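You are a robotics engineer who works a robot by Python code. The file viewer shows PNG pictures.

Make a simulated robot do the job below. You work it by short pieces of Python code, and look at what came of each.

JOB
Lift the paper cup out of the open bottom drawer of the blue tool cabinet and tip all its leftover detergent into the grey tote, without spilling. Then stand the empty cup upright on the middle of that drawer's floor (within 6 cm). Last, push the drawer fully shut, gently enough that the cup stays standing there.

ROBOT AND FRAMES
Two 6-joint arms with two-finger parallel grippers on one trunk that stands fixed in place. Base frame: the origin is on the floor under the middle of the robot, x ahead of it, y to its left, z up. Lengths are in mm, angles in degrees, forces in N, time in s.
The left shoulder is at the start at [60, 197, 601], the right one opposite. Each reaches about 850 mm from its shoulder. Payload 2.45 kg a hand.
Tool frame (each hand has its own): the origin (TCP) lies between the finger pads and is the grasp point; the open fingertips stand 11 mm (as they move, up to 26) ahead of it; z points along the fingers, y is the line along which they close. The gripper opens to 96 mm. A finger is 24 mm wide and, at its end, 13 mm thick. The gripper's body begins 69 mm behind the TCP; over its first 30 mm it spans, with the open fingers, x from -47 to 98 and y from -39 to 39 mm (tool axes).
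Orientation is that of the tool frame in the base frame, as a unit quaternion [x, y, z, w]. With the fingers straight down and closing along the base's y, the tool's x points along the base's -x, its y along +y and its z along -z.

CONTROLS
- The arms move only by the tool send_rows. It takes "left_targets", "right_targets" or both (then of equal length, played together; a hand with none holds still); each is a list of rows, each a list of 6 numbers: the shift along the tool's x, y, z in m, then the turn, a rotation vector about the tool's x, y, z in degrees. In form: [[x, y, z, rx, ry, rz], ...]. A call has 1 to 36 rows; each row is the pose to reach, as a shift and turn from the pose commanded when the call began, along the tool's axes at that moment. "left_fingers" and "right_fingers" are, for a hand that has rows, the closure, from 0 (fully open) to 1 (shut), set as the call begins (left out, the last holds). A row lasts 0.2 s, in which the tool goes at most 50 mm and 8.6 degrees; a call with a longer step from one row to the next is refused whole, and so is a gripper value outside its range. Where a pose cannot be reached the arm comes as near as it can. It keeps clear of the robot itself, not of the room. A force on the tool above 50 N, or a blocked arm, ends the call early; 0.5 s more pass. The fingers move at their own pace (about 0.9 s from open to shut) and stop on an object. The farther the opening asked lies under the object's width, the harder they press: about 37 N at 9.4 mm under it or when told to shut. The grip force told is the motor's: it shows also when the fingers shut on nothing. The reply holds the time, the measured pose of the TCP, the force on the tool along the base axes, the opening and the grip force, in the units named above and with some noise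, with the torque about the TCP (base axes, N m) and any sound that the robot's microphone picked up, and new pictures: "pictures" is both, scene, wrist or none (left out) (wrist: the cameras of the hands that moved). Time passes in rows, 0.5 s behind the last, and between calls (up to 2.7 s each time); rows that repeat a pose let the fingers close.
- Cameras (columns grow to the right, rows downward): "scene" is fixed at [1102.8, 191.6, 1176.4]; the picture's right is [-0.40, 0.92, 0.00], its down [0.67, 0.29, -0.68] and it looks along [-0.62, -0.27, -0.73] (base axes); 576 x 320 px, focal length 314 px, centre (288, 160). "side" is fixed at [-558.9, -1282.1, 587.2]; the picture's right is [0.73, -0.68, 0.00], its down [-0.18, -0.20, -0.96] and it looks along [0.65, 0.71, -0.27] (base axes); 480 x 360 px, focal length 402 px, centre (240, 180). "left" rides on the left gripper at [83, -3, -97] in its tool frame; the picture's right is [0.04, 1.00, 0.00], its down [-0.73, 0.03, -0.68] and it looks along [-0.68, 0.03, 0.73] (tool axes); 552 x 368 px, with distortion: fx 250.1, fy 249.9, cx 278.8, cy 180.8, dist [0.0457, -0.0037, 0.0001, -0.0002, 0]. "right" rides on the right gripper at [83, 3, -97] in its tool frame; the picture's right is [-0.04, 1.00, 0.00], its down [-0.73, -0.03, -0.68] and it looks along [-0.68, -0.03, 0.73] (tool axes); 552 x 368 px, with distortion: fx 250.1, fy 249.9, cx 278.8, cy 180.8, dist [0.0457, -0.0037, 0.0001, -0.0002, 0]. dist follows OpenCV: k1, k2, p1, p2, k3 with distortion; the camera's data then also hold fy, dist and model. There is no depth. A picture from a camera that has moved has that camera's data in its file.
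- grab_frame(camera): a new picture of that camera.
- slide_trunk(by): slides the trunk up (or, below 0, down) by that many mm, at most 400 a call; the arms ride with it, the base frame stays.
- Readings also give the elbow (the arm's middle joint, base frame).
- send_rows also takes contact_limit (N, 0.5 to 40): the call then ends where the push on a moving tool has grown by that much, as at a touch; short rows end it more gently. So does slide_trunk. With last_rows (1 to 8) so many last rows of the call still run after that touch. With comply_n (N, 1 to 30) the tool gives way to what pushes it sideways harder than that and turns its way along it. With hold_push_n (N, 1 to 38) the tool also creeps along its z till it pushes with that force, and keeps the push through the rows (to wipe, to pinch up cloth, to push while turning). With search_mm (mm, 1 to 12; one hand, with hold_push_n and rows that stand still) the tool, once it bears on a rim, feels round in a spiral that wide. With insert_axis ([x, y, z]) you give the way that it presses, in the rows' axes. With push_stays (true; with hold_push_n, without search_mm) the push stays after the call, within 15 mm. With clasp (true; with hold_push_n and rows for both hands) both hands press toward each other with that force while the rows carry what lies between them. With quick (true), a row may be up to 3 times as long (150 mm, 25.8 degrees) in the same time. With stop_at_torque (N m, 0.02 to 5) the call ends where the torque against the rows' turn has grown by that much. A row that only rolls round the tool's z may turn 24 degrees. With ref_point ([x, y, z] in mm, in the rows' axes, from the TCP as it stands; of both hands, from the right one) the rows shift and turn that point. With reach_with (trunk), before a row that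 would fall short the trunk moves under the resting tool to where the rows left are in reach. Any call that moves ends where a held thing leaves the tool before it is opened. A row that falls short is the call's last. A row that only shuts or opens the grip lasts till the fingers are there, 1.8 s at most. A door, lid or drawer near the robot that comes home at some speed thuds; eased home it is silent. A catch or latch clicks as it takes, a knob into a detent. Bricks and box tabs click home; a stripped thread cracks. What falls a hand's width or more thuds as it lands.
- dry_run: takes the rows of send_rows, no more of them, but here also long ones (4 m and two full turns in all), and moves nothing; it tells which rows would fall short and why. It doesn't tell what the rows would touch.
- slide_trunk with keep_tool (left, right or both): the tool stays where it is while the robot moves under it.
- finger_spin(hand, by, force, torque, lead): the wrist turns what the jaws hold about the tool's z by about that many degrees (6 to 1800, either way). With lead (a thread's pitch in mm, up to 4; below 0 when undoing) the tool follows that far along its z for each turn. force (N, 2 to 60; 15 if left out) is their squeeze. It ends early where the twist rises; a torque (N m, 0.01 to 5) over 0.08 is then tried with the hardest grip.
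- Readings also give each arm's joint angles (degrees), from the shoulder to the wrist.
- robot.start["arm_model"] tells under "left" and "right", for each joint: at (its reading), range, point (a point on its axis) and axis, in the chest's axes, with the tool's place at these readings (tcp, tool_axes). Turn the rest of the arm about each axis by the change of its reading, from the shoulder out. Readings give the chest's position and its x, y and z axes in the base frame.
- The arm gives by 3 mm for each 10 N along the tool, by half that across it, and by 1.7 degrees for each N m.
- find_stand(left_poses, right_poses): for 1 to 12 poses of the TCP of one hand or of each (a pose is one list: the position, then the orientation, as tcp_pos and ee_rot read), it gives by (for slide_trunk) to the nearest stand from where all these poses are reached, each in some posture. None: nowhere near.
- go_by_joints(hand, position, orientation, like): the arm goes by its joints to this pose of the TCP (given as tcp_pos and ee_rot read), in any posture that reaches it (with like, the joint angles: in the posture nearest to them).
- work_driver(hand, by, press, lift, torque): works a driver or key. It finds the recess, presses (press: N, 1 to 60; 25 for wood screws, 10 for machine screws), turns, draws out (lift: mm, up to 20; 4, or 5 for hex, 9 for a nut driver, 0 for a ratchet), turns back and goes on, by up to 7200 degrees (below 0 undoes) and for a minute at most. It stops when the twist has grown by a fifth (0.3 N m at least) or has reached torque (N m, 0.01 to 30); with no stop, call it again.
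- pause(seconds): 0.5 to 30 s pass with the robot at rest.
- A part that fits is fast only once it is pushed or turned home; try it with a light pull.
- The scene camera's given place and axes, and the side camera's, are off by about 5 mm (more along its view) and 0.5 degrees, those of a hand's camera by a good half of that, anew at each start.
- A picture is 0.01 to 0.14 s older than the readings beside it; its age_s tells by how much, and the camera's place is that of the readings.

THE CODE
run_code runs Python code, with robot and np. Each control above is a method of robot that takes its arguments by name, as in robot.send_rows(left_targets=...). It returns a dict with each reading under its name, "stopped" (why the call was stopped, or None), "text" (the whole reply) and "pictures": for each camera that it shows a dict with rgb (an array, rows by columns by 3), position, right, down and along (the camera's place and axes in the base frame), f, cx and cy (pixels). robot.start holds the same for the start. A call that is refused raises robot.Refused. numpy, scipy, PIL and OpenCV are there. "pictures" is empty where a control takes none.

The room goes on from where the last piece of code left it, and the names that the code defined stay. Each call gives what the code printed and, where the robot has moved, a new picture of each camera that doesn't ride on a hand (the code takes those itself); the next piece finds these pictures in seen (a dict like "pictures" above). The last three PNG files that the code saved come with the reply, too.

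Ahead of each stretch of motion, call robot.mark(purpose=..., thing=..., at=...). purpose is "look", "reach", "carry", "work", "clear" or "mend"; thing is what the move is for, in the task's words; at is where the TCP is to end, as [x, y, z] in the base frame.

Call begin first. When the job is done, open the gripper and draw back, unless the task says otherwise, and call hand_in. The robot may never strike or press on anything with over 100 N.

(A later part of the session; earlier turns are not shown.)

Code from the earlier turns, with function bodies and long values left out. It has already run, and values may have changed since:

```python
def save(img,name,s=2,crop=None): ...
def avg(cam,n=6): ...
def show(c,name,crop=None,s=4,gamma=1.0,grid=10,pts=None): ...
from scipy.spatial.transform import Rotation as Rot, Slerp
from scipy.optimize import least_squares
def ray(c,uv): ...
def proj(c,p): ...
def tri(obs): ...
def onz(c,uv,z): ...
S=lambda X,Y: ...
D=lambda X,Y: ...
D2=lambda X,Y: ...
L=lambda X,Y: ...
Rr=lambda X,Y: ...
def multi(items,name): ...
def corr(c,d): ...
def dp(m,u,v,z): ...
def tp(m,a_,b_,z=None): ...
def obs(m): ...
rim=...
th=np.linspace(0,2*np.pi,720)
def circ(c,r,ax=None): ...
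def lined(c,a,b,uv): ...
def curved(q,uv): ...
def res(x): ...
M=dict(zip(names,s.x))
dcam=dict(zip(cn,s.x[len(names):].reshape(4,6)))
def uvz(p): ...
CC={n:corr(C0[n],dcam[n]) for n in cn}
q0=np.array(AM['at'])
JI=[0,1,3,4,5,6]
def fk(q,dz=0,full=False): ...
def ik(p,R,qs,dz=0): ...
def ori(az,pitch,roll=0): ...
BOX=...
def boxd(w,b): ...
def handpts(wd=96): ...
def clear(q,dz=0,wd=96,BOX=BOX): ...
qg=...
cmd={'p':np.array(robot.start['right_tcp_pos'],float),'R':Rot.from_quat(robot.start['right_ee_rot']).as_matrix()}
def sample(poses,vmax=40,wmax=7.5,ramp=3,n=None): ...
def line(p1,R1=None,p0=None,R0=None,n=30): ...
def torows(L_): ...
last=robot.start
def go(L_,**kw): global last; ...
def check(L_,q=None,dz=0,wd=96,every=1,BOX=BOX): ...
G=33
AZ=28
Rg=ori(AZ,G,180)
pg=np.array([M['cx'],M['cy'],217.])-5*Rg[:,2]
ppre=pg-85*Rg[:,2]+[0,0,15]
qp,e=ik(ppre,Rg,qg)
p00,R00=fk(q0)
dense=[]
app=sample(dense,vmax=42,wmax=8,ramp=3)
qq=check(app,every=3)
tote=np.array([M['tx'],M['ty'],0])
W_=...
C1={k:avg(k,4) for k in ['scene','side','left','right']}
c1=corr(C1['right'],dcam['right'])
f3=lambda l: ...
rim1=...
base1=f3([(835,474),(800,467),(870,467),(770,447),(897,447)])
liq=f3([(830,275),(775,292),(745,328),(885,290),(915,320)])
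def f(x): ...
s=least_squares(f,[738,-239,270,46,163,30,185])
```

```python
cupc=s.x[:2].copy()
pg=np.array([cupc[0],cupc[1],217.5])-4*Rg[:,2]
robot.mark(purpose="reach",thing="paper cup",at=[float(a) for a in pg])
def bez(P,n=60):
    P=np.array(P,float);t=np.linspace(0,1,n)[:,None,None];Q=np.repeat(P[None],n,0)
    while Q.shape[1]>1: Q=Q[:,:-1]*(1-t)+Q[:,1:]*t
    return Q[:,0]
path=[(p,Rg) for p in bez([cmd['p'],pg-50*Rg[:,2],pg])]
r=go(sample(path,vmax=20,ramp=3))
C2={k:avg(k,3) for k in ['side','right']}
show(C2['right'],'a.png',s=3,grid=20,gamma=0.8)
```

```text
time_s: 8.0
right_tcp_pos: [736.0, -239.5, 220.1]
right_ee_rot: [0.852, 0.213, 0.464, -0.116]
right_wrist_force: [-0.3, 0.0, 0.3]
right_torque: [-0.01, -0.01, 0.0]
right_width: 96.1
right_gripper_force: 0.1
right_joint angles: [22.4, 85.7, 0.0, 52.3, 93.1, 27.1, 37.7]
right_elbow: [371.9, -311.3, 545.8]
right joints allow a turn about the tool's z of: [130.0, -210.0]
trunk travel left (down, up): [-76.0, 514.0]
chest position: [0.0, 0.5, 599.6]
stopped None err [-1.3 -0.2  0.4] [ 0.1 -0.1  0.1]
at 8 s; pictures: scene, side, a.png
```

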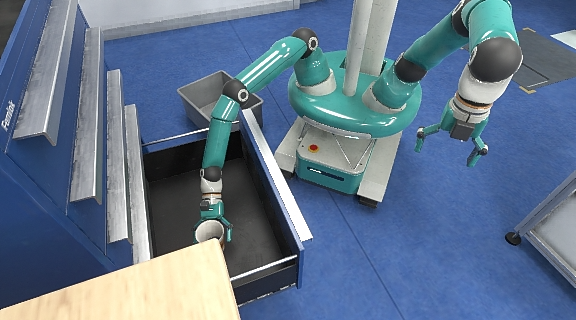

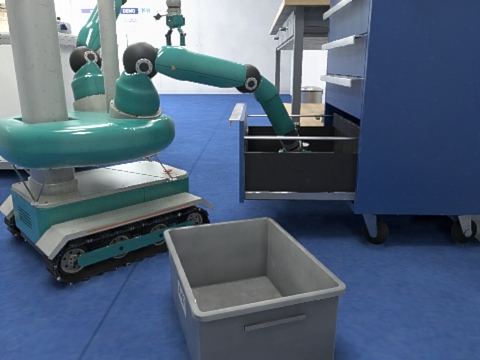

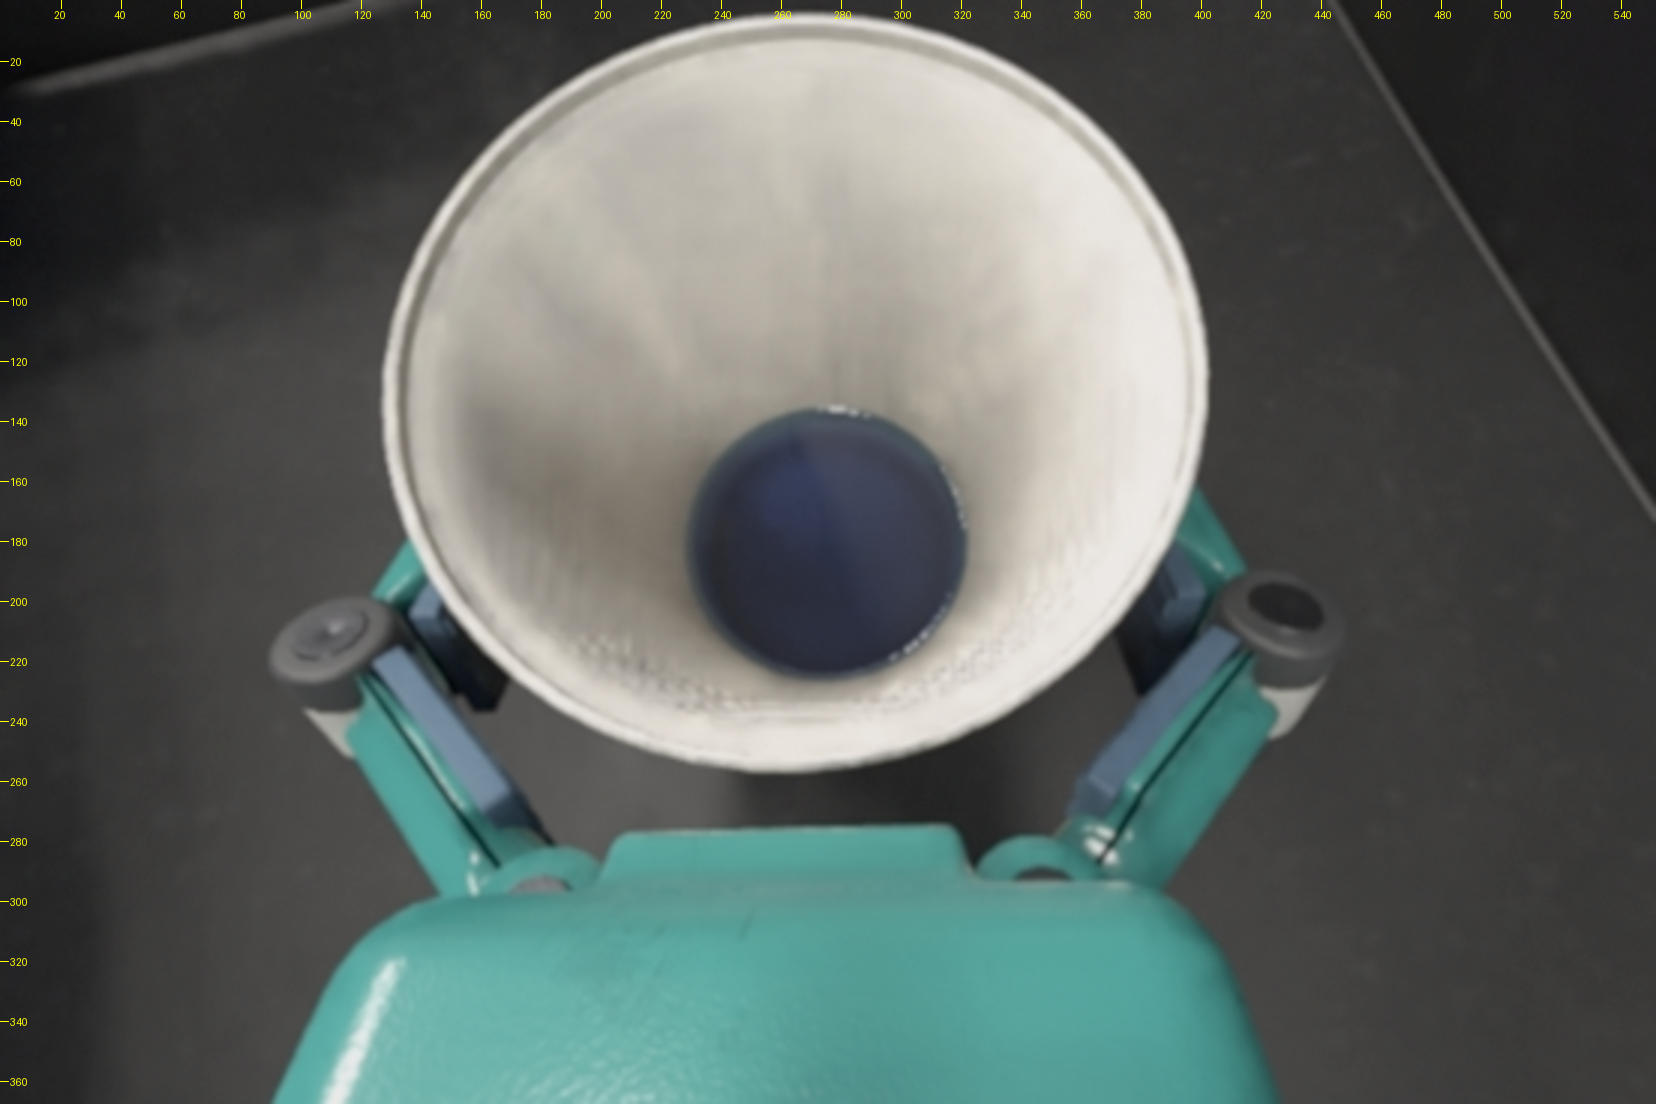

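```python
def rimfit(c,Rm,pm,x0=None,name=None):
    c=corr(c,dcam['right']);img=c['rgb'].astype(float)
    g=img[...,0];ctr=np.array([265,135.]);E=[]
    from scipy.ndimage import map_coordinates
    for a in np.linspace(0,2*np.pi,60,endpoint=False):
        rr=np.arange(90,175,.25);d=np.array([np.cos(a),np.sin(a)]);P=ctr+rr[:,None]*d
        ok=(P[:,1]>0);P=P[ok]
        v=map_coordinates(g,[P[:,1],P[:,0]],order=1);gr=v[:-6]-v[6:];i=np.argmax(gr)
        if gr[i]>25:E.append(P[i+3])
    def model(x):
        Rc=Rot.from_rotvec([x[3],x[4],0],degrees=True).as_matrix()
        return x[:3]+(45.5*np.c_[np.cos(th),np.sin(th),0*th])@Rc.T
    Rh=Rm@Rg.T
    f=lambda x:[curved(q,uv) for q in [proj(c,pm+model(x)@Rh.T)] for uv in E]
    s=least_squares(f,[4,2,51,0,0],loss='soft_l1');print('rim rel TCP (grasp axes)',s.x[:3],'tilt',s.x[3:],'n',len(E),'med',np.median(np.abs(s.fun)).round(2));return s.x
def meas(r=None):
    r=last if r is None else r
    return Rot.from_quat(r['right_ee_rot']).as_matrix(),np.array(r['right_tcp_pos'])
rimfit(C2['right'],*meas())
hold=lambda n:[(cmd['p'].copy(),cmd['R'].copy())]*n
r=go(hold(1),right_fingers=0.24)
C3={k:avg(k,3) for k in ['right']}
rimfit(C3['right'],*meas())
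show(C3['right'],'a.png',s=2,grid=20,gamma=0.8)
```

```text
rim rel TCP (grasp axes) [ 4.8  1.6 49.9] tilt [-0.  -0.1] n 60 med 0.1
time_s: 8.9
right_tcp_pos: [734.8, -239.9, 220.2]
right_ee_rot: [0.852, 0.213, 0.464, -0.116]
right_wrist_force: [-0.9, 1.0, 1.8]
right_mean force: [0.15, -0.02, 0.59]
right_torque: [0.02, -0.01, 0.01]
right_width: 74.1
right_gripper_force: 3.6
right_joint angles: [22.4, 85.4, 0.0, 52.7, 93.5, 27.1, 37.3]
right_elbow: [369.4, -313.5, 550.7]
right joints allow a turn about the tool's z of: [130.0, -210.0]
trunk travel left (down, up): [-76.0, 514.0]
chest position: [-0.1, 0.5, 599.7]
stopped None err [-2.5 -0.6  0.5] [ 0.1 -0.1  0.1]
rim rel TCP (grasp axes) [ 4.2  3.8 45.4] tilt [ 1.4 -5.2] n 60 med 0.08
at 9 s; pictures: scene, side, a.png
```

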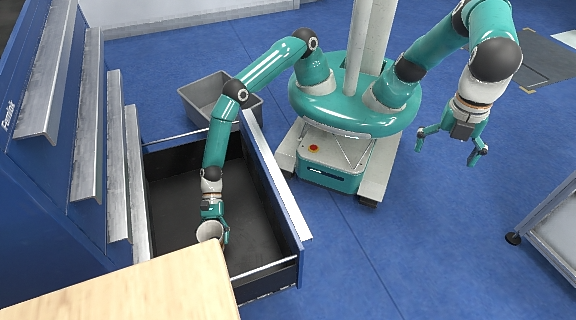

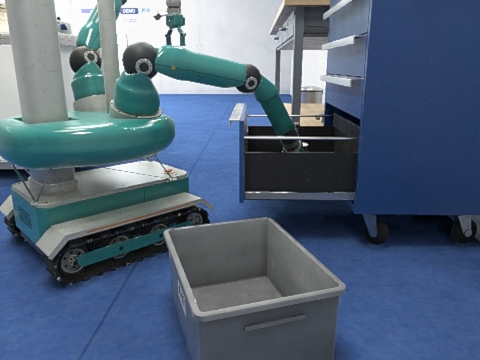

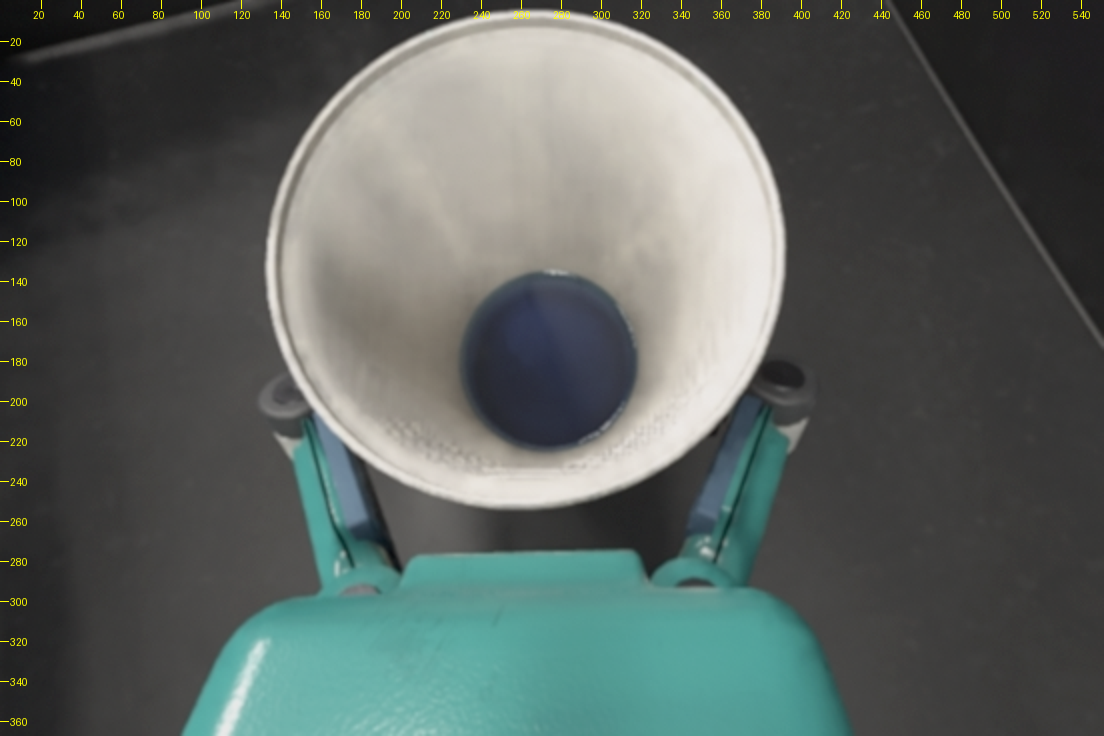

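```python
from scipy.interpolate import BSpline
def bspl(P,n=120,k=3):
    P=np.array(P,float);m=len(P);t=np.r_[[0]*k,np.linspace(0,1,m-k+1),[1]*k];return BSpline(t,P,k)(np.linspace(0,1,n))
a_t=Rg.T@[0,0,1.];f_t=np.array([np.sin(np.radians(G)),0,np.cos(np.radians(G))]);l_t=np.cross(a_t,f_t)
rim_t=5.5*f_t+50*a_t;bot_t=5.5*f_t-60*a_t
def pourR(az,theta,phi):
    t,f=np.radians([theta,phi]);lip=np.cos(f)*l_t+np.sin(f)*f_t
    up=np.cos(t)*a_t-np.sin(t)*lip
    fw=np.array([0,0,1.])-up[2]*up;fw/=np.linalg.norm(fw)
    return Rot.from_euler('z',az,degrees=True).as_matrix()@np.array([fw,np.cross(up,fw),up]),rim_t+44*lip
AZP=-52
lipxy=tp(M,-5,5)[:2]
def pourpose(theta):
    phi=np.interp(theta,[0,85,130],[18,20,36]);R,lt_=pourR(AZP,theta,phi)
    from scipy.interpolate import PchipInterpolator as PC
    z=PC([0,40,72,90,130],[385,275,205,200,225])(theta)
    return np.r_[lipxy,z]-R@lt_,R
pT,RT=pourpose(0);print(pT,uvz(pT),np.abs(RT-ori(AZP,G,180)).max())
w0=uvz(cmd['p']);wT=uvz(pT)
ctrl=[[*w0,AZ],[w0[0],w0[1],300,AZ],[30,195,440,22],[-140,170,495,5],[-370,145,495,-18],[-620,80,455,-42],[*wT,AZP]]
dense=[(dp(M,*c[:3]),ori(c[3],G,180)) for c in bspl(ctrl)]
carry=sample(dense,vmax=36,wmax=7,ramp=5);print(len(carry))
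def cupclear(L_):
    o=[]
    for p,R in L_:
        X=np.array([p+R@(c+r_*(np.cos(a)*f_t+np.sin(a)*l_t)) for c,r_ in[(rim_t,46),(bot_t,30)] for a in np.linspace(0,6.28,16)])
        o.append(int(min(boxd(uvz(X),b).min() for k,b in BOX.items() if k!='floor')))
    return o
print(cupclear(carry))
qq=check(carry,every=3,wd=74)
print(robot.dry_run(right_targets=torows(carry))['text'])
rimpts=np.array([tp(M,a,b,190) for a in np.linspace(-194,194,40) for b in(-145,-132,132,145)]+[tp(M,a,b,190) for a in(-194,-181,181,194) for b in np.linspace(-145,145,30)])
for t_ in [0,20,40,60,72,80,90,100,110,120,130]:
    p,R=pourpose(t_);qq,e=ik(p,R,qq);P=fk(qq,0,True)[2]
    H=p+handpts(74)@R.T;Wp=P[5]+np.linspace(0,1,10)[:,None]*(p-R[:,2]*100-P[5])
    print(t_,p,qq[JI],round(e,1),'hand minz',H[:,2].min().round(),'hand-rim',np.linalg.norm(H[:,None]-rimpts,axis=2).min().round(),'wrist-rim',(np.linalg.norm(Wp[:,None]-rimpts,axis=2).min()-48).round(),'axis',(R@a_t).round(2).tolist())
```

```text
[ -40.2 -698.9  335. ] [-792.3  -11.1  335. ] 3.3306690738754696e-16
36
[138, 138, 139, 137, 119, 110, 111, 104, 96, 95, 97, 101, 105, 109, 91, 71, 62, 61, 59, 66, 85, 112, 141, 171, 202, 233, 257, 280, 305, 331, 357, 384, 407, 423, 431, 433]
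0 [ 82.7 212.8 221.9] [22.3 86.  51.6 92.3 26.8 38.8] 0.0 [(38, 'hand', 'floor'), (41, 'elbow', 'front')]
3 [ 77.1 211.  282.6] [ 20.6  74.5  65.6 100.   25.6  32.1] 0.0 [(81, 'fore', 'front'), (97, 'elbow', 'front')]
6 [ 41.  201.2 379.7] [ 19.3  55.9  87.  114.3  24.1  21.1] 0.0 [(88, 'hand', 'handles'), (99, 'wrist', 'front')]
9 [-32.7 186.6 451. ] [ 21.5  38.6 106.6 130.2  24.8   8.6] 0.0 [(97, 'hand', 'front'), (112, 'wrist', 'front')]
12 [-130.1  172.5  482.8] [ 28.7  25.4 122.3 140.3  28.9   0. ] 0.0 [(99, 'hand', 'front'), (113, 'wrist', 'front')]
15 [-232.5  159.7  492.3] [ 40.3  16.3 133.  140.7  34.   -1.3] 0.0 [(92, 'hand', 'front'), (107, 'wrist', 'front')]
18 [-334.9  144.1  489.9] [ 55.7  11.1 139.  134.8  39.8   1.5] 0.0 [(83, 'hand', 'front'), (110, 'wrist', 'front')]
21 [-436.3  123.9  480.2] [ 72.9  10.2 140.3 126.3  46.1   5.6] 0.0 [(118, 'hand', 'front'), (152, 'wrist', 'front')]
24 [-535.2   97.5  460.6] [ 89.2  14.2 137.2 118.9  52.2   8.8] 0.0 [(181, 'hand', 'front'), (213, 'wrist', 'front')]
27 [-628.9   64.6  427.6] [102.6  22.5 129.8 113.6  57.2  10.9] 0.0 [(257, 'upper', 'handle'), (259, 'hand', 'front')]
30 [-716.4   26.8  383.4] [112.5  33.5 118.3 109.5  60.2  13.7] 0.0 [(257, 'upper', 'handle'), (341, 'hand', 'front')]
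33 [-782.5   -6.   341.7] [118.4  43.5 106.  106.4  61.3  17.7] 0.0 [(257, 'upper', 'handle'), (406, 'hand', 'front')]
35 [-792.3  -11.1  335. ] [119.2  45.1 103.8 106.   61.4  18.5] 0.0 [(257, 'upper', 'handle'), (415, 'hand', 'front')]
every row is in reach
0 [ -40.2 -698.9  335. ] [119.2  45.1 103.8 106.   61.4  18.5] 0.0 hand minz 317.0 hand-rim 143.0 wrist-rim 153.0 axis [0.0, -0.0, 1.0]
20 [ -48.5 -717.   295.5] [117.5  50.5  95.5 104.1  56.   -1.6] 0.0 hand minz 262.0 hand-rim 103.0 wrist-rim 120.0 axis [0.29, 0.19, 0.94]
40 [ -44.2 -734.8  266.1] [115.8  56.2  88.4 105.2  55.3 -25.5] 0.0 hand minz 221.0 hand-rim 70.0 wrist-rim 93.0 axis [0.43, 0.48, 0.77]
60 [ -32.3 -743.5  237.2] [114.5  63.4  82.6 109.6  60.1 -51.9] 0.0 hand minz 186.0 hand-rim 47.0 wrist-rim 63.0 axis [0.42, 0.76, 0.5]
72 [ -24.7 -742.8  233.2] [114.3  66.4  81.4 112.4  65.4 -67. ] 0.0 hand minz 181.0 hand-rim 45.0 wrist-rim 54.0 axis [0.38, 0.87, 0.31]
80 [ -20.2 -740.1  238.3] [114.4  67.5  81.8 114.1  69.7 -76.6] 0.0 hand minz 186.0 hand-rim 49.0 wrist-rim 52.0 axis [0.34, 0.92, 0.17]
90 [ -15.  -734.5  246. ] [114.6  68.1  83.2 115.6  74.4 -88.8] 0.0 hand minz 193.0 hand-rim 55.0 wrist-rim 53.0 axis [0.29, 0.96, 0.0]
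100 [ -10.1 -727.1  255.9] [ 114.7   67.9   85.6  116.6   78.5 -101.5] 0.0 hand minz 197.0 hand-rim 49.0 wrist-rim 56.0 axis [0.23, 0.96, -0.17]
110 [  -5.9 -717.9  267.2] [ 115.    68.    87.9  117.4   83.4 -113.9] 0.0 hand minz 191.0 hand-rim 40.0 wrist-rim 58.0 axis [0.17, 0.92, -0.34]
120 [  -2.7 -707.3  279.7] [ 115.3   68.4   90.   117.8   89.1 -125.7] 0.0 hand minz 189.0 hand-rim 34.0 wrist-rim 59.0 axis [0.11, 0.86, -0.5]
130 [  -0.6 -695.8  293.3] [ 115.7   69.2   91.5  117.9   95.5 -136.8] 0.0 hand minz 190.0 hand-rim 30.0 wrist-rim 60.0 axis [0.06, 0.76, -0.64]
at 9 s; pictures: scene, side
```

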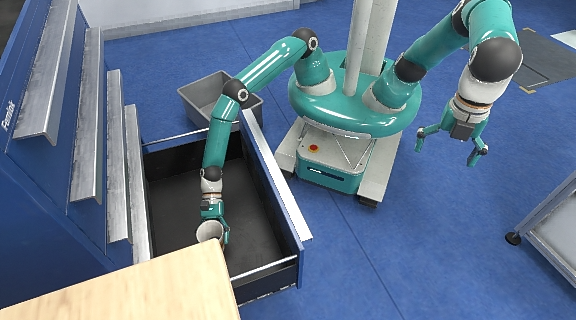

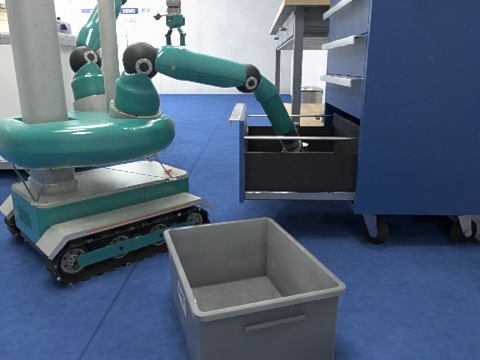

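```python
ctrl=[[*w0,AZ],[w0[0],w0[1],300,AZ],[30,195,440,22],[-140,180,495,5],[-370,172,495,-18],[-620,115,450,-42],[*wT,AZP]]
dense=[(dp(M,*c[:3]),ori(c[3],G,180)) for c in bspl(ctrl)]
carry=sample(dense,vmax=36,wmax=7,ramp=5,n=36);print(min(cupclear(carry)))
robot.mark(purpose="carry",thing="paper cup, to the grey tote",at=[float(a) for a in pT])
r=go(carry)
C4={k:avg(k,3) for k in ['right','side','scene']}
show(C4['right'],'a.png',s=2,grid=20,gamma=0.8)
multi([(C4['side'],(100,80,400,360),3,0.8),(C4['scene'],(160,10,300,150),6,0.8)],'b.png')
try: rimfit(C4['right'],*meas())
except Exception as e: print(e)
```

```text
59
time_s: 16.4
right_tcp_pos: [-39.7, -698.3, 336.2]
right_ee_rot: [0.79, -0.385, 0.429, 0.209]
right_wrist_force: [-0.1, 0.5, -0.8]
right_torque: [0.02, 0.0, 0.03]
right_width: 73.8
right_gripper_force: 1.9
right_joint angles: [119.4, 44.7, 0.0, 104.1, 105.7, 61.5, 18.8]
right_elbow: [-68.1, -482.8, 725.0]
right joints allow a turn about the tool's z of: [150.0, -190.0]
trunk travel left (down, up): [-76.0, 514.0]
chest position: [-0.4, 0.4, 599.6]
stopped None err [0.5 0.6 1.2] [ 0. -0.  0.]
rim rel TCP (grasp axes) [ 5.6  3.5 43.8] tilt [ 0.6 -2.7] n 60 med 0.15
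at 16 s; pictures: scene, side, a.png, b.png
```

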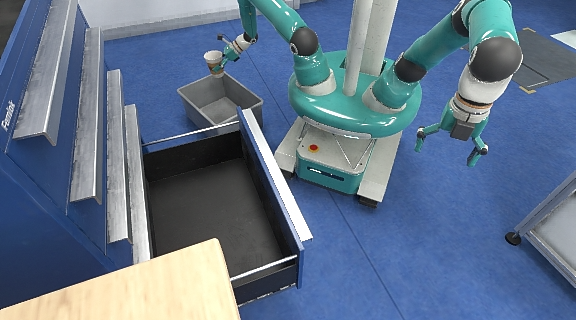

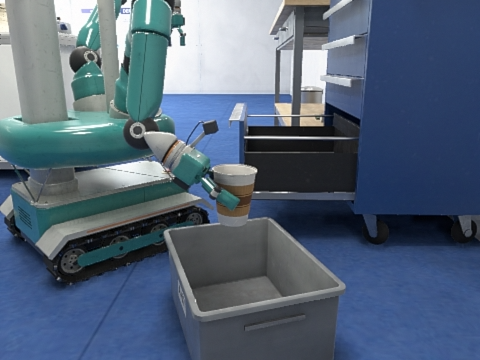

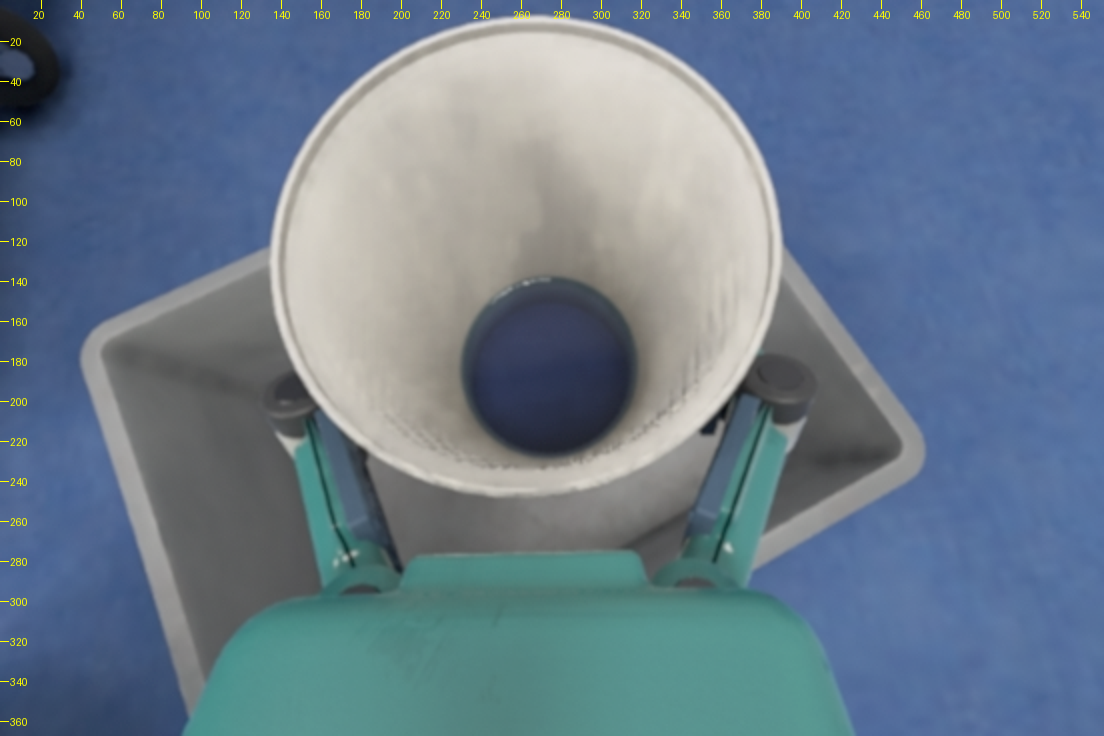

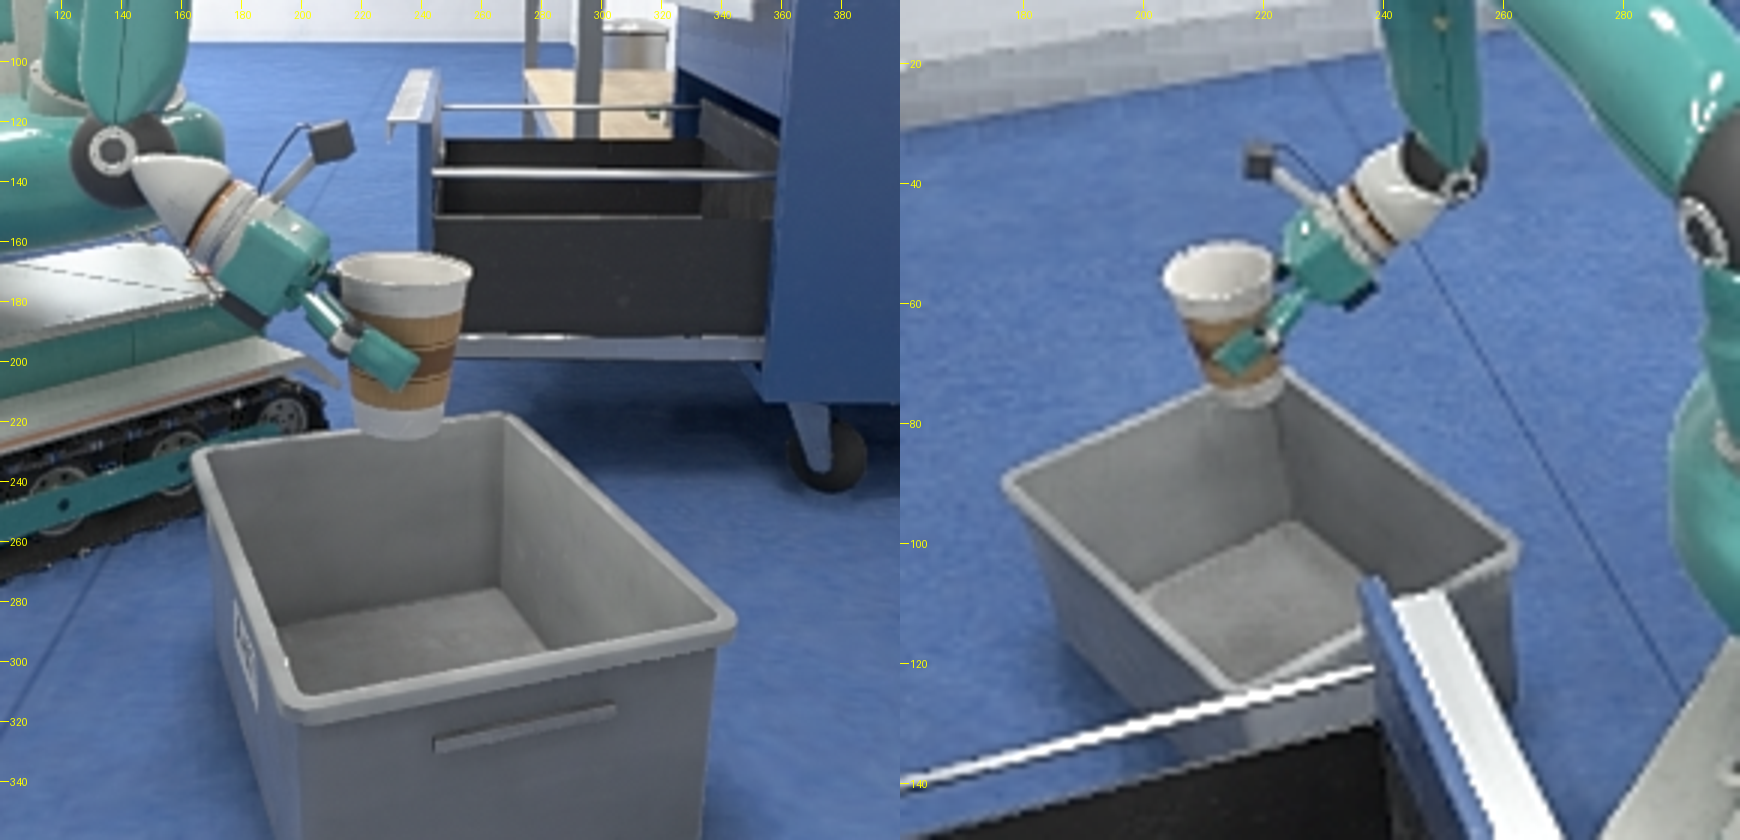

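```python
c4=corr(C4['right'],dcam['right'])
print(tri([(c4,(41,170)),(CC['side'],D2(712,102)[1])]),tp(M,M['ta'],M['tb']))
print(tri([(c4,(462,230)),(CC['side'],D2(292,698)[1]),(CC['scene'],S(557,100)[1])]),tp(M,-M['ta'],-M['tb']))
tt=np.array([1.5,5.5,11.5,18.5,25.5,32.5,39.5,46,52,57,61.5,65.5,69,72,74.5,77,79.3,81.6,84,86.5,89.3,92.5,96,100,104.5,109,113.5,117.5,120.5,122])
pour=[pourpose(t_) for t_ in tt]
print(len(pour),robot.dry_run(right_targets=torows(pour))['text'])
```

```text
(array([ 207.9, -572.4,  184. ]), array([0.9, 0.9])) [ 213.8 -564.4  179.8]
(array([-209.4, -798.2,  179.6]), array([2.1, 1.3, 2.1])) [-209.8 -798.8  179.8]
30 every row is in reach
at 16 s; pictures: scene, side
```

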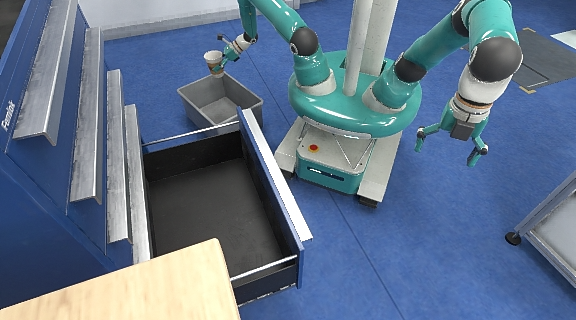

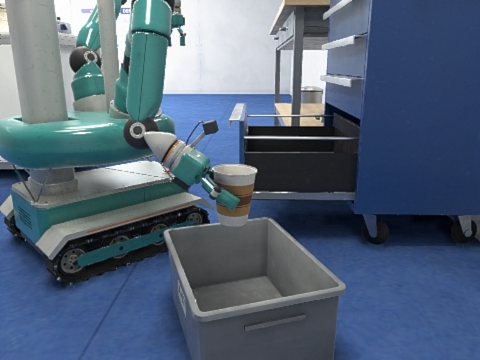

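```python
robot.mark(purpose="work",thing="tip the leftover detergent from the paper cup into the grey tote",at=[float(a) for a in pour[-1][0]])
r=go(pour,right_fingers=0.273)
C5={k:avg(k,3) for k in ['right','side','scene']}
show(C5['right'],'a.png',s=2,grid=20,gamma=0.8)
multi([(C5['side'],(100,80,400,360),3,0.8),(C5['scene'],(160,10,300,150),6,0.8)],'b.png')
```

```text
Traceback (most recent call last):
  File "code17", line 3, in <module>
    r=go(pour,right_fingers=0.273)
  File "code9", line 20, in go
    r=robot.send_rows(right_targets=torows(L_),**kw);last=r
Refused: row 4 steps farther than a row can; nothing moved
at 16 s; pictures: scene, side
```

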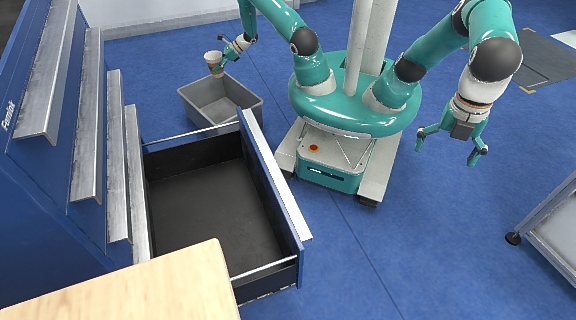

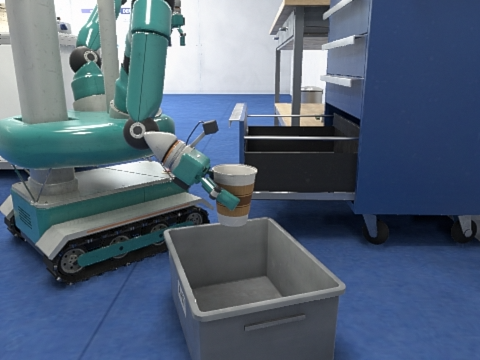

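```python
tt=np.array([1,3.5,7.5,12.5,18,24,30,36,42,47.5,52.5,57,61.5,65.5,69,72,74.5,77,79.3,81.6,84,86.5,89.3,92.5,96,100,104.5,109,113.5,117.5,120.5,122])
pour=[pourpose(t_) for t_ in tt]
def steps(L_):
    A=[(cmd['p'],cmd['R'])]+list(L_)
    return max(np.linalg.norm(a[0]-b[0]) for a,b in zip(A,A[1:])),max(np.degrees(Rot.from_matrix(a[1].T@b[1]).magnitude()) for a,b in zip(A,A[1:]))
print(steps(pour))
robot.mark(purpose="work",thing="tip the leftover detergent from the paper cup into the grey tote",at=[float(a) for a in pour[-1][0]])
r=go(pour,right_fingers=0.273)
C5={k:avg(k,1) for k in ['right','side','scene']}
show(C5['right'],'a.png',s=2,grid=20,gamma=0.8)
multi([(C5['side'],(100,80,400,360),3,0.8),(C5['scene'],(160,10,300,150),6,0.8)],'b.png')
```

```text
(np.float64(11.65487758158619), np.float64(7.546322005812262))
time_s: 23.9
right_tcp_pos: [-2.7, -705.1, 283.7]
right_ee_rot: [0.557, 0.489, -0.036, 0.67]
right_wrist_force: [-0.8, 0.9, -0.3]
right_torque: [0.03, 0.05, 0.0]
right_width: 70.6
right_gripper_force: 3.5
right_joint angles: [115.6, 68.3, 0.0, 90.5, 117.5, 90.5, -127.7]
right_elbow: [-79.2, -502.9, 582.6]
right joints allow a turn about the tool's z of: [300.0, -40.0]
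trunk travel left (down, up): [-76.0, 514.0]
chest position: [-0.4, 0.4, 599.6]
stopped None err [-0.5 -0.1  1.3] [ 0.  -0.1  0.2]
at 24 s; pictures: scene, side, a.png, b.png
```

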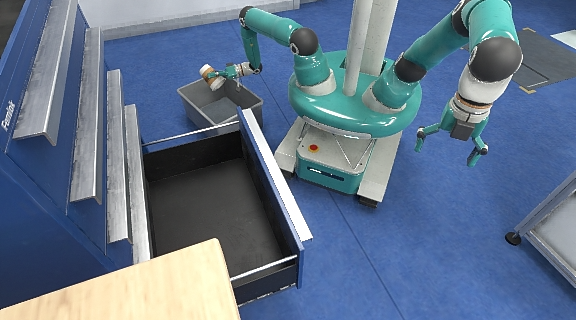

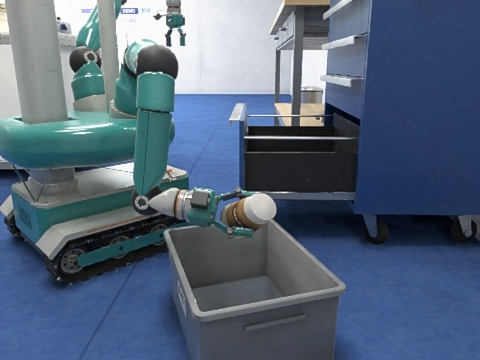

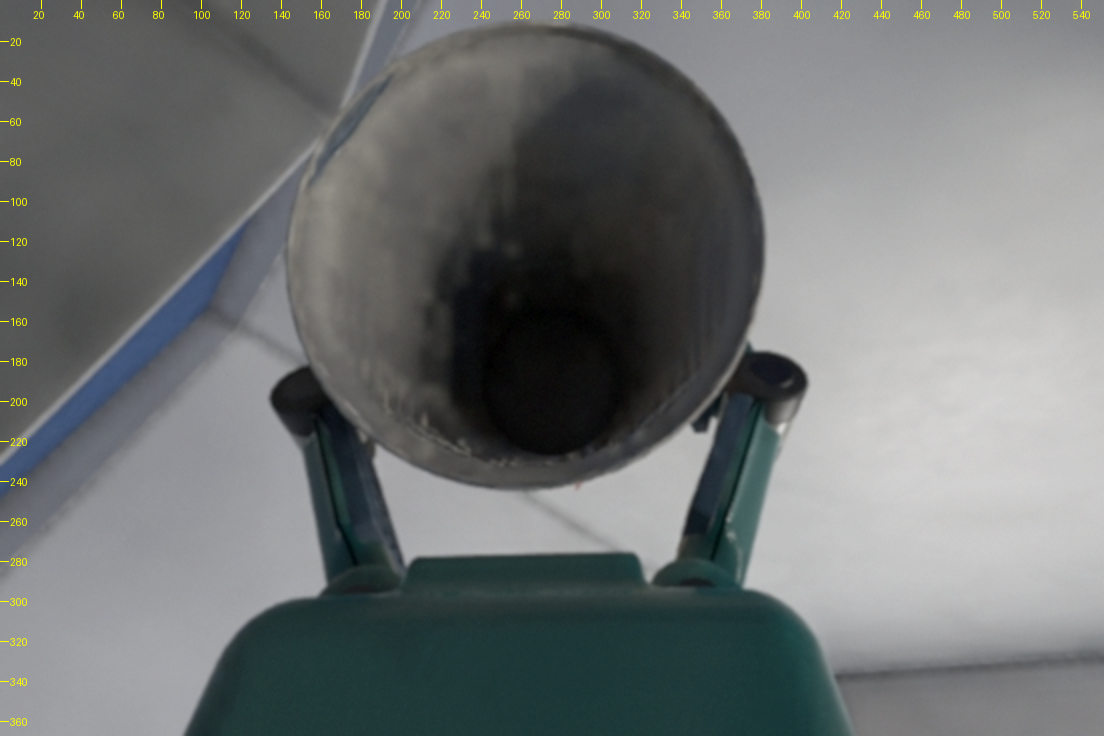

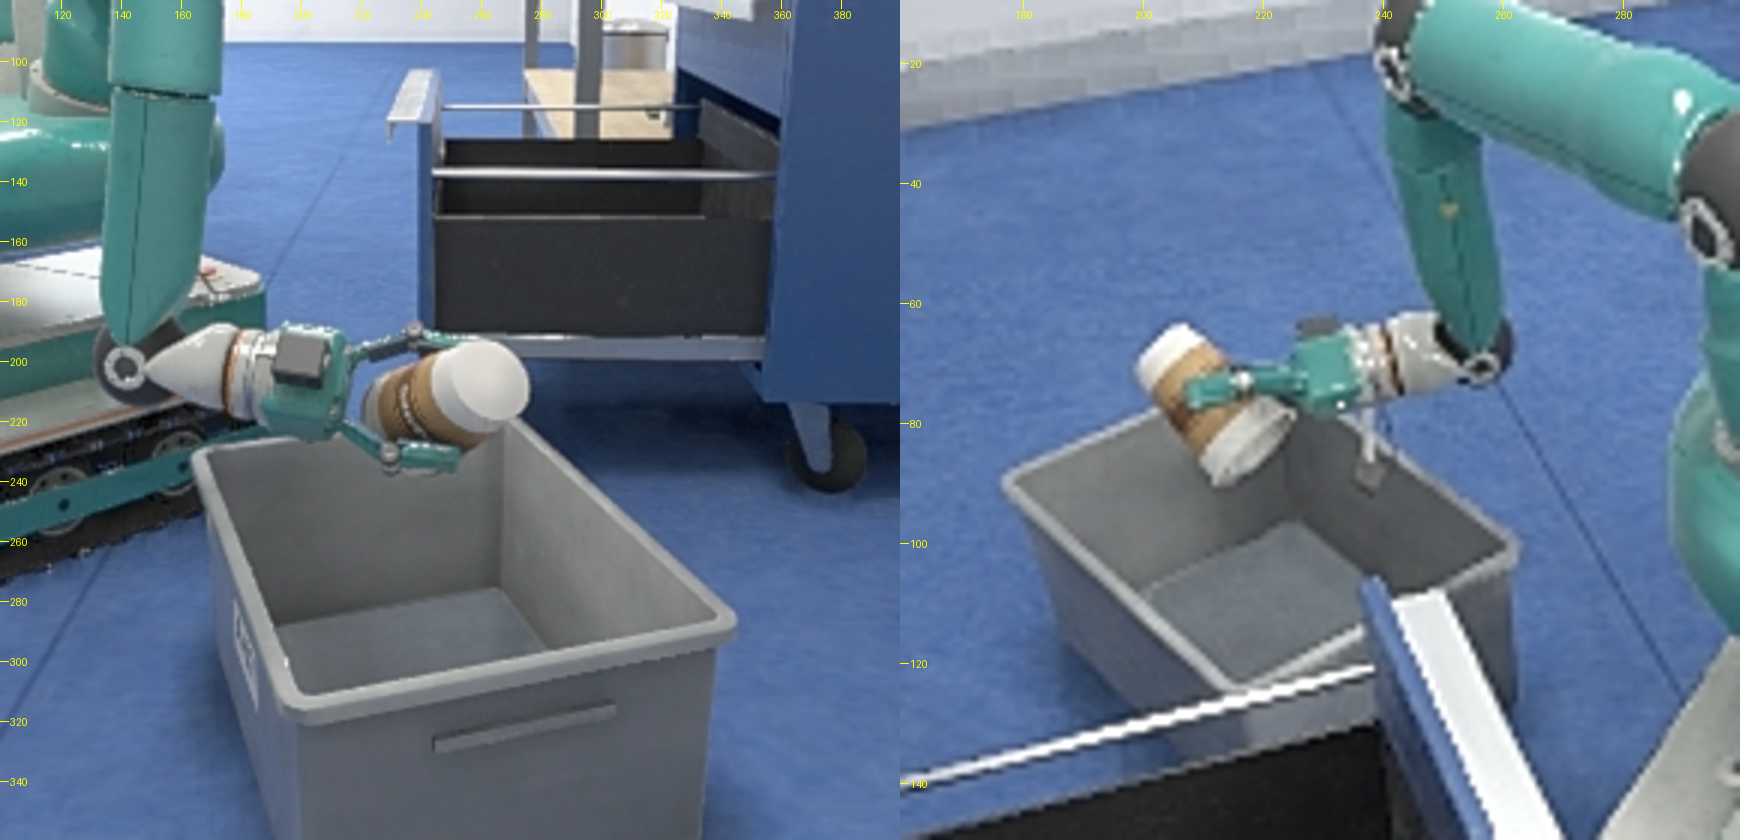

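```python
r=robot.pause(seconds=3);last=r
print(r['right_width'],r['right_gripper_force'],r['time_s'])
C6={k:avg(k,4) for k in ['right']}
multi([(C5['right'],(130,0,400,260),3,0.55),(C6['right'],(130,0,400,260),3,0.55)],'a.png')
multi([(C5['right'],(140,20,220,110),8,0.7),(C6['right'],(140,20,220,110),8,0.7)],'b.png')
```

```text
70.6 3.8 26.9
at 27 s; pictures: scene, side, a.png, b.png
```

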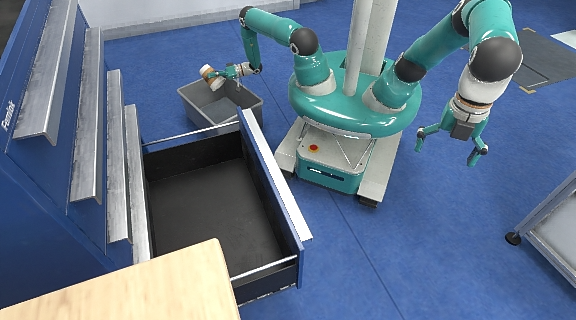

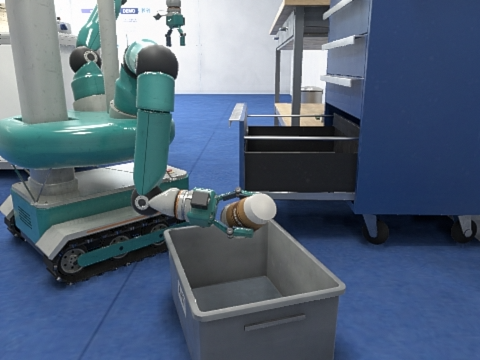

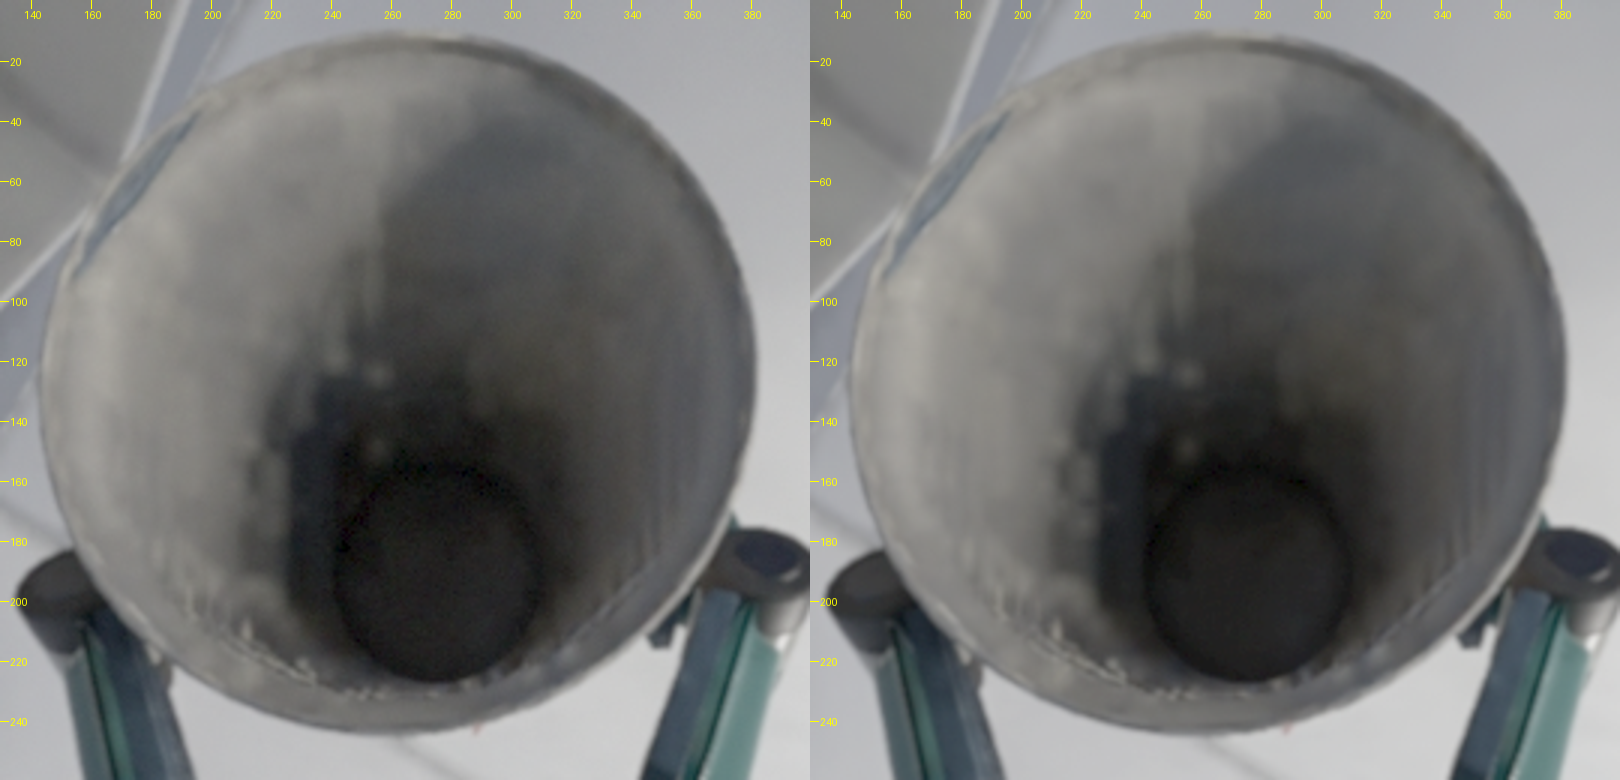

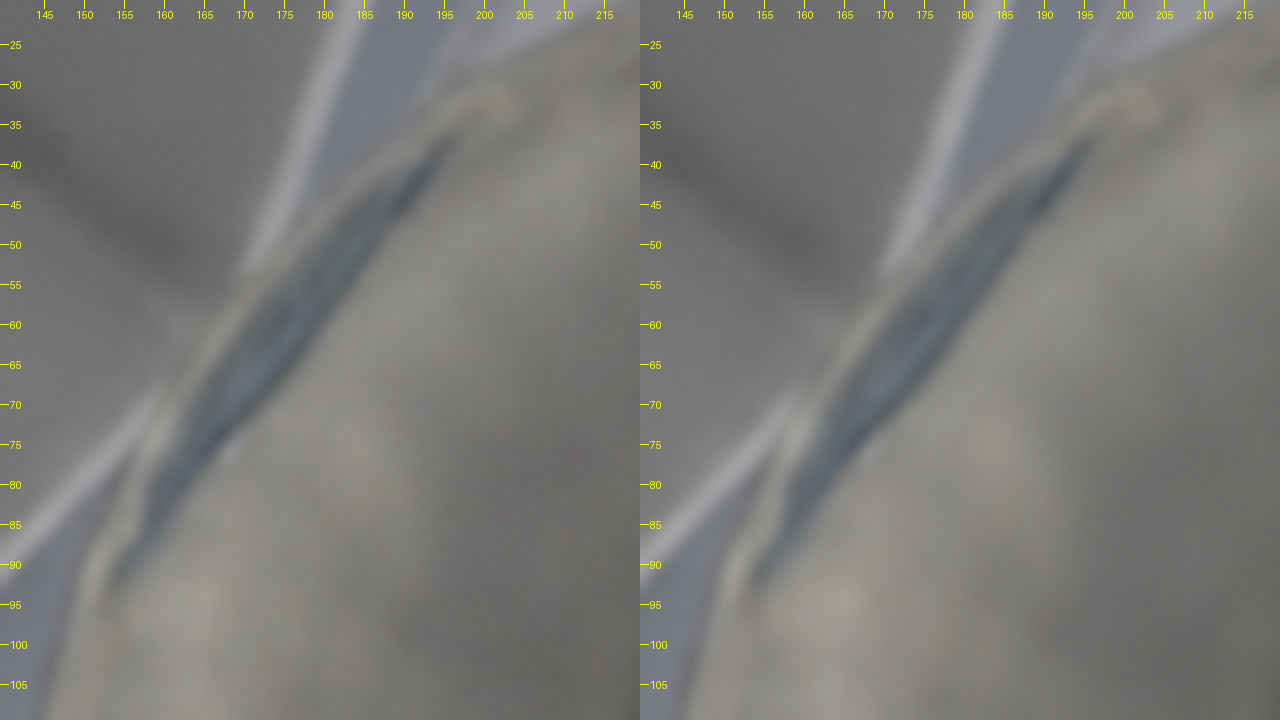

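```python
pU=dp(M,-735,35,385);RU=ori(-50,G,180)
dense=[]
for a in np.linspace(0,1,80):
    t_=122*(1-a);R,_=pourR(AZP+2*a,t_,np.interp(t_,[0,122],[18,np.interp(122,[0,85,130],[18,20,36])]))
    dense.append((cmd['p']+(pU-cmd['p'])*a,R))
up_=sample(dense,vmax=36,wmax=7.8,ramp=3);print(len(up_),steps(up_),pU)
qq=check(up_,every=6,wd=71)
robot.mark(purpose="carry",thing="empty paper cup, back to the drawer",at=[float(a) for a in dp(M,0,202,220)])
r=go(up_)
C7={k:avg(k,4) for k in ['right','side','scene']}
show(C7['right'],'a.png',s=2,grid=20,gamma=0.8)
multi([(C7['side'],(180,110,290,220),8,0.8),(C7['scene'],(180,25,240,85),12,0.8)],'b.png')
```

```text
22 (np.float64(6.394470834704188), np.float64(7.340718482248934)) [  32.9 -691.   385. ]
0 [-769.4   20.3  283.2] [ 115.4   68.    90.9  117.8   89.8 -127.2] 0.0 [(256, 'upper', 'handle'), (346, 'hand', 'front')]
6 [-758.4   25.   315.9] [113.8  48.9 106.1 114.8  66.3 -88.7] 0.0 [(257, 'upper', 'handle'), (333, 'hand', 'front')]
12 [-747.9   29.5  346.9] [111.3  37.9 111.1 110.4  52.7 -38.4] 0.0 [(257, 'upper', 'handle'), (321, 'hand', 'front')]
18 [-737.9   33.7  376.3] [111.4  34.  114.5 110.3  55.2   5.8] 0.0 [(257, 'upper', 'handle'), (361, 'hand', 'front')]
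21 [-735.   35.  385.] [111.9  33.8 115.6 111.3  58.5  16.4] 0.0 [(257, 'upper', 'handle'), (359, 'hand', 'front')]
time_s: 31.7
right_tcp_pos: [31.2, -691.7, 386.6]
right_ee_rot: [0.798, -0.37, 0.432, 0.201]
right_wrist_force: [0.1, 0.9, -0.3]
right_torque: [0.03, 0.02, -0.02]
right_width: 70.6
right_gripper_force: 3.1
right_joint angles: [112.2, 33.5, 0.0, 115.3, 110.5, 58.3, 17.0]
right_elbow: [-22.4, -472.8, 777.6]
right joints allow a turn about the tool's z of: [150.0, -190.0]
trunk travel left (down, up): [-76.0, 514.0]
chest position: [-0.3, 0.4, 599.6]
stopped None err [-1.7 -0.7  1.6] [0.  0.1 0.2]
at 32 s; pictures: scene, side, a.png, b.png
```

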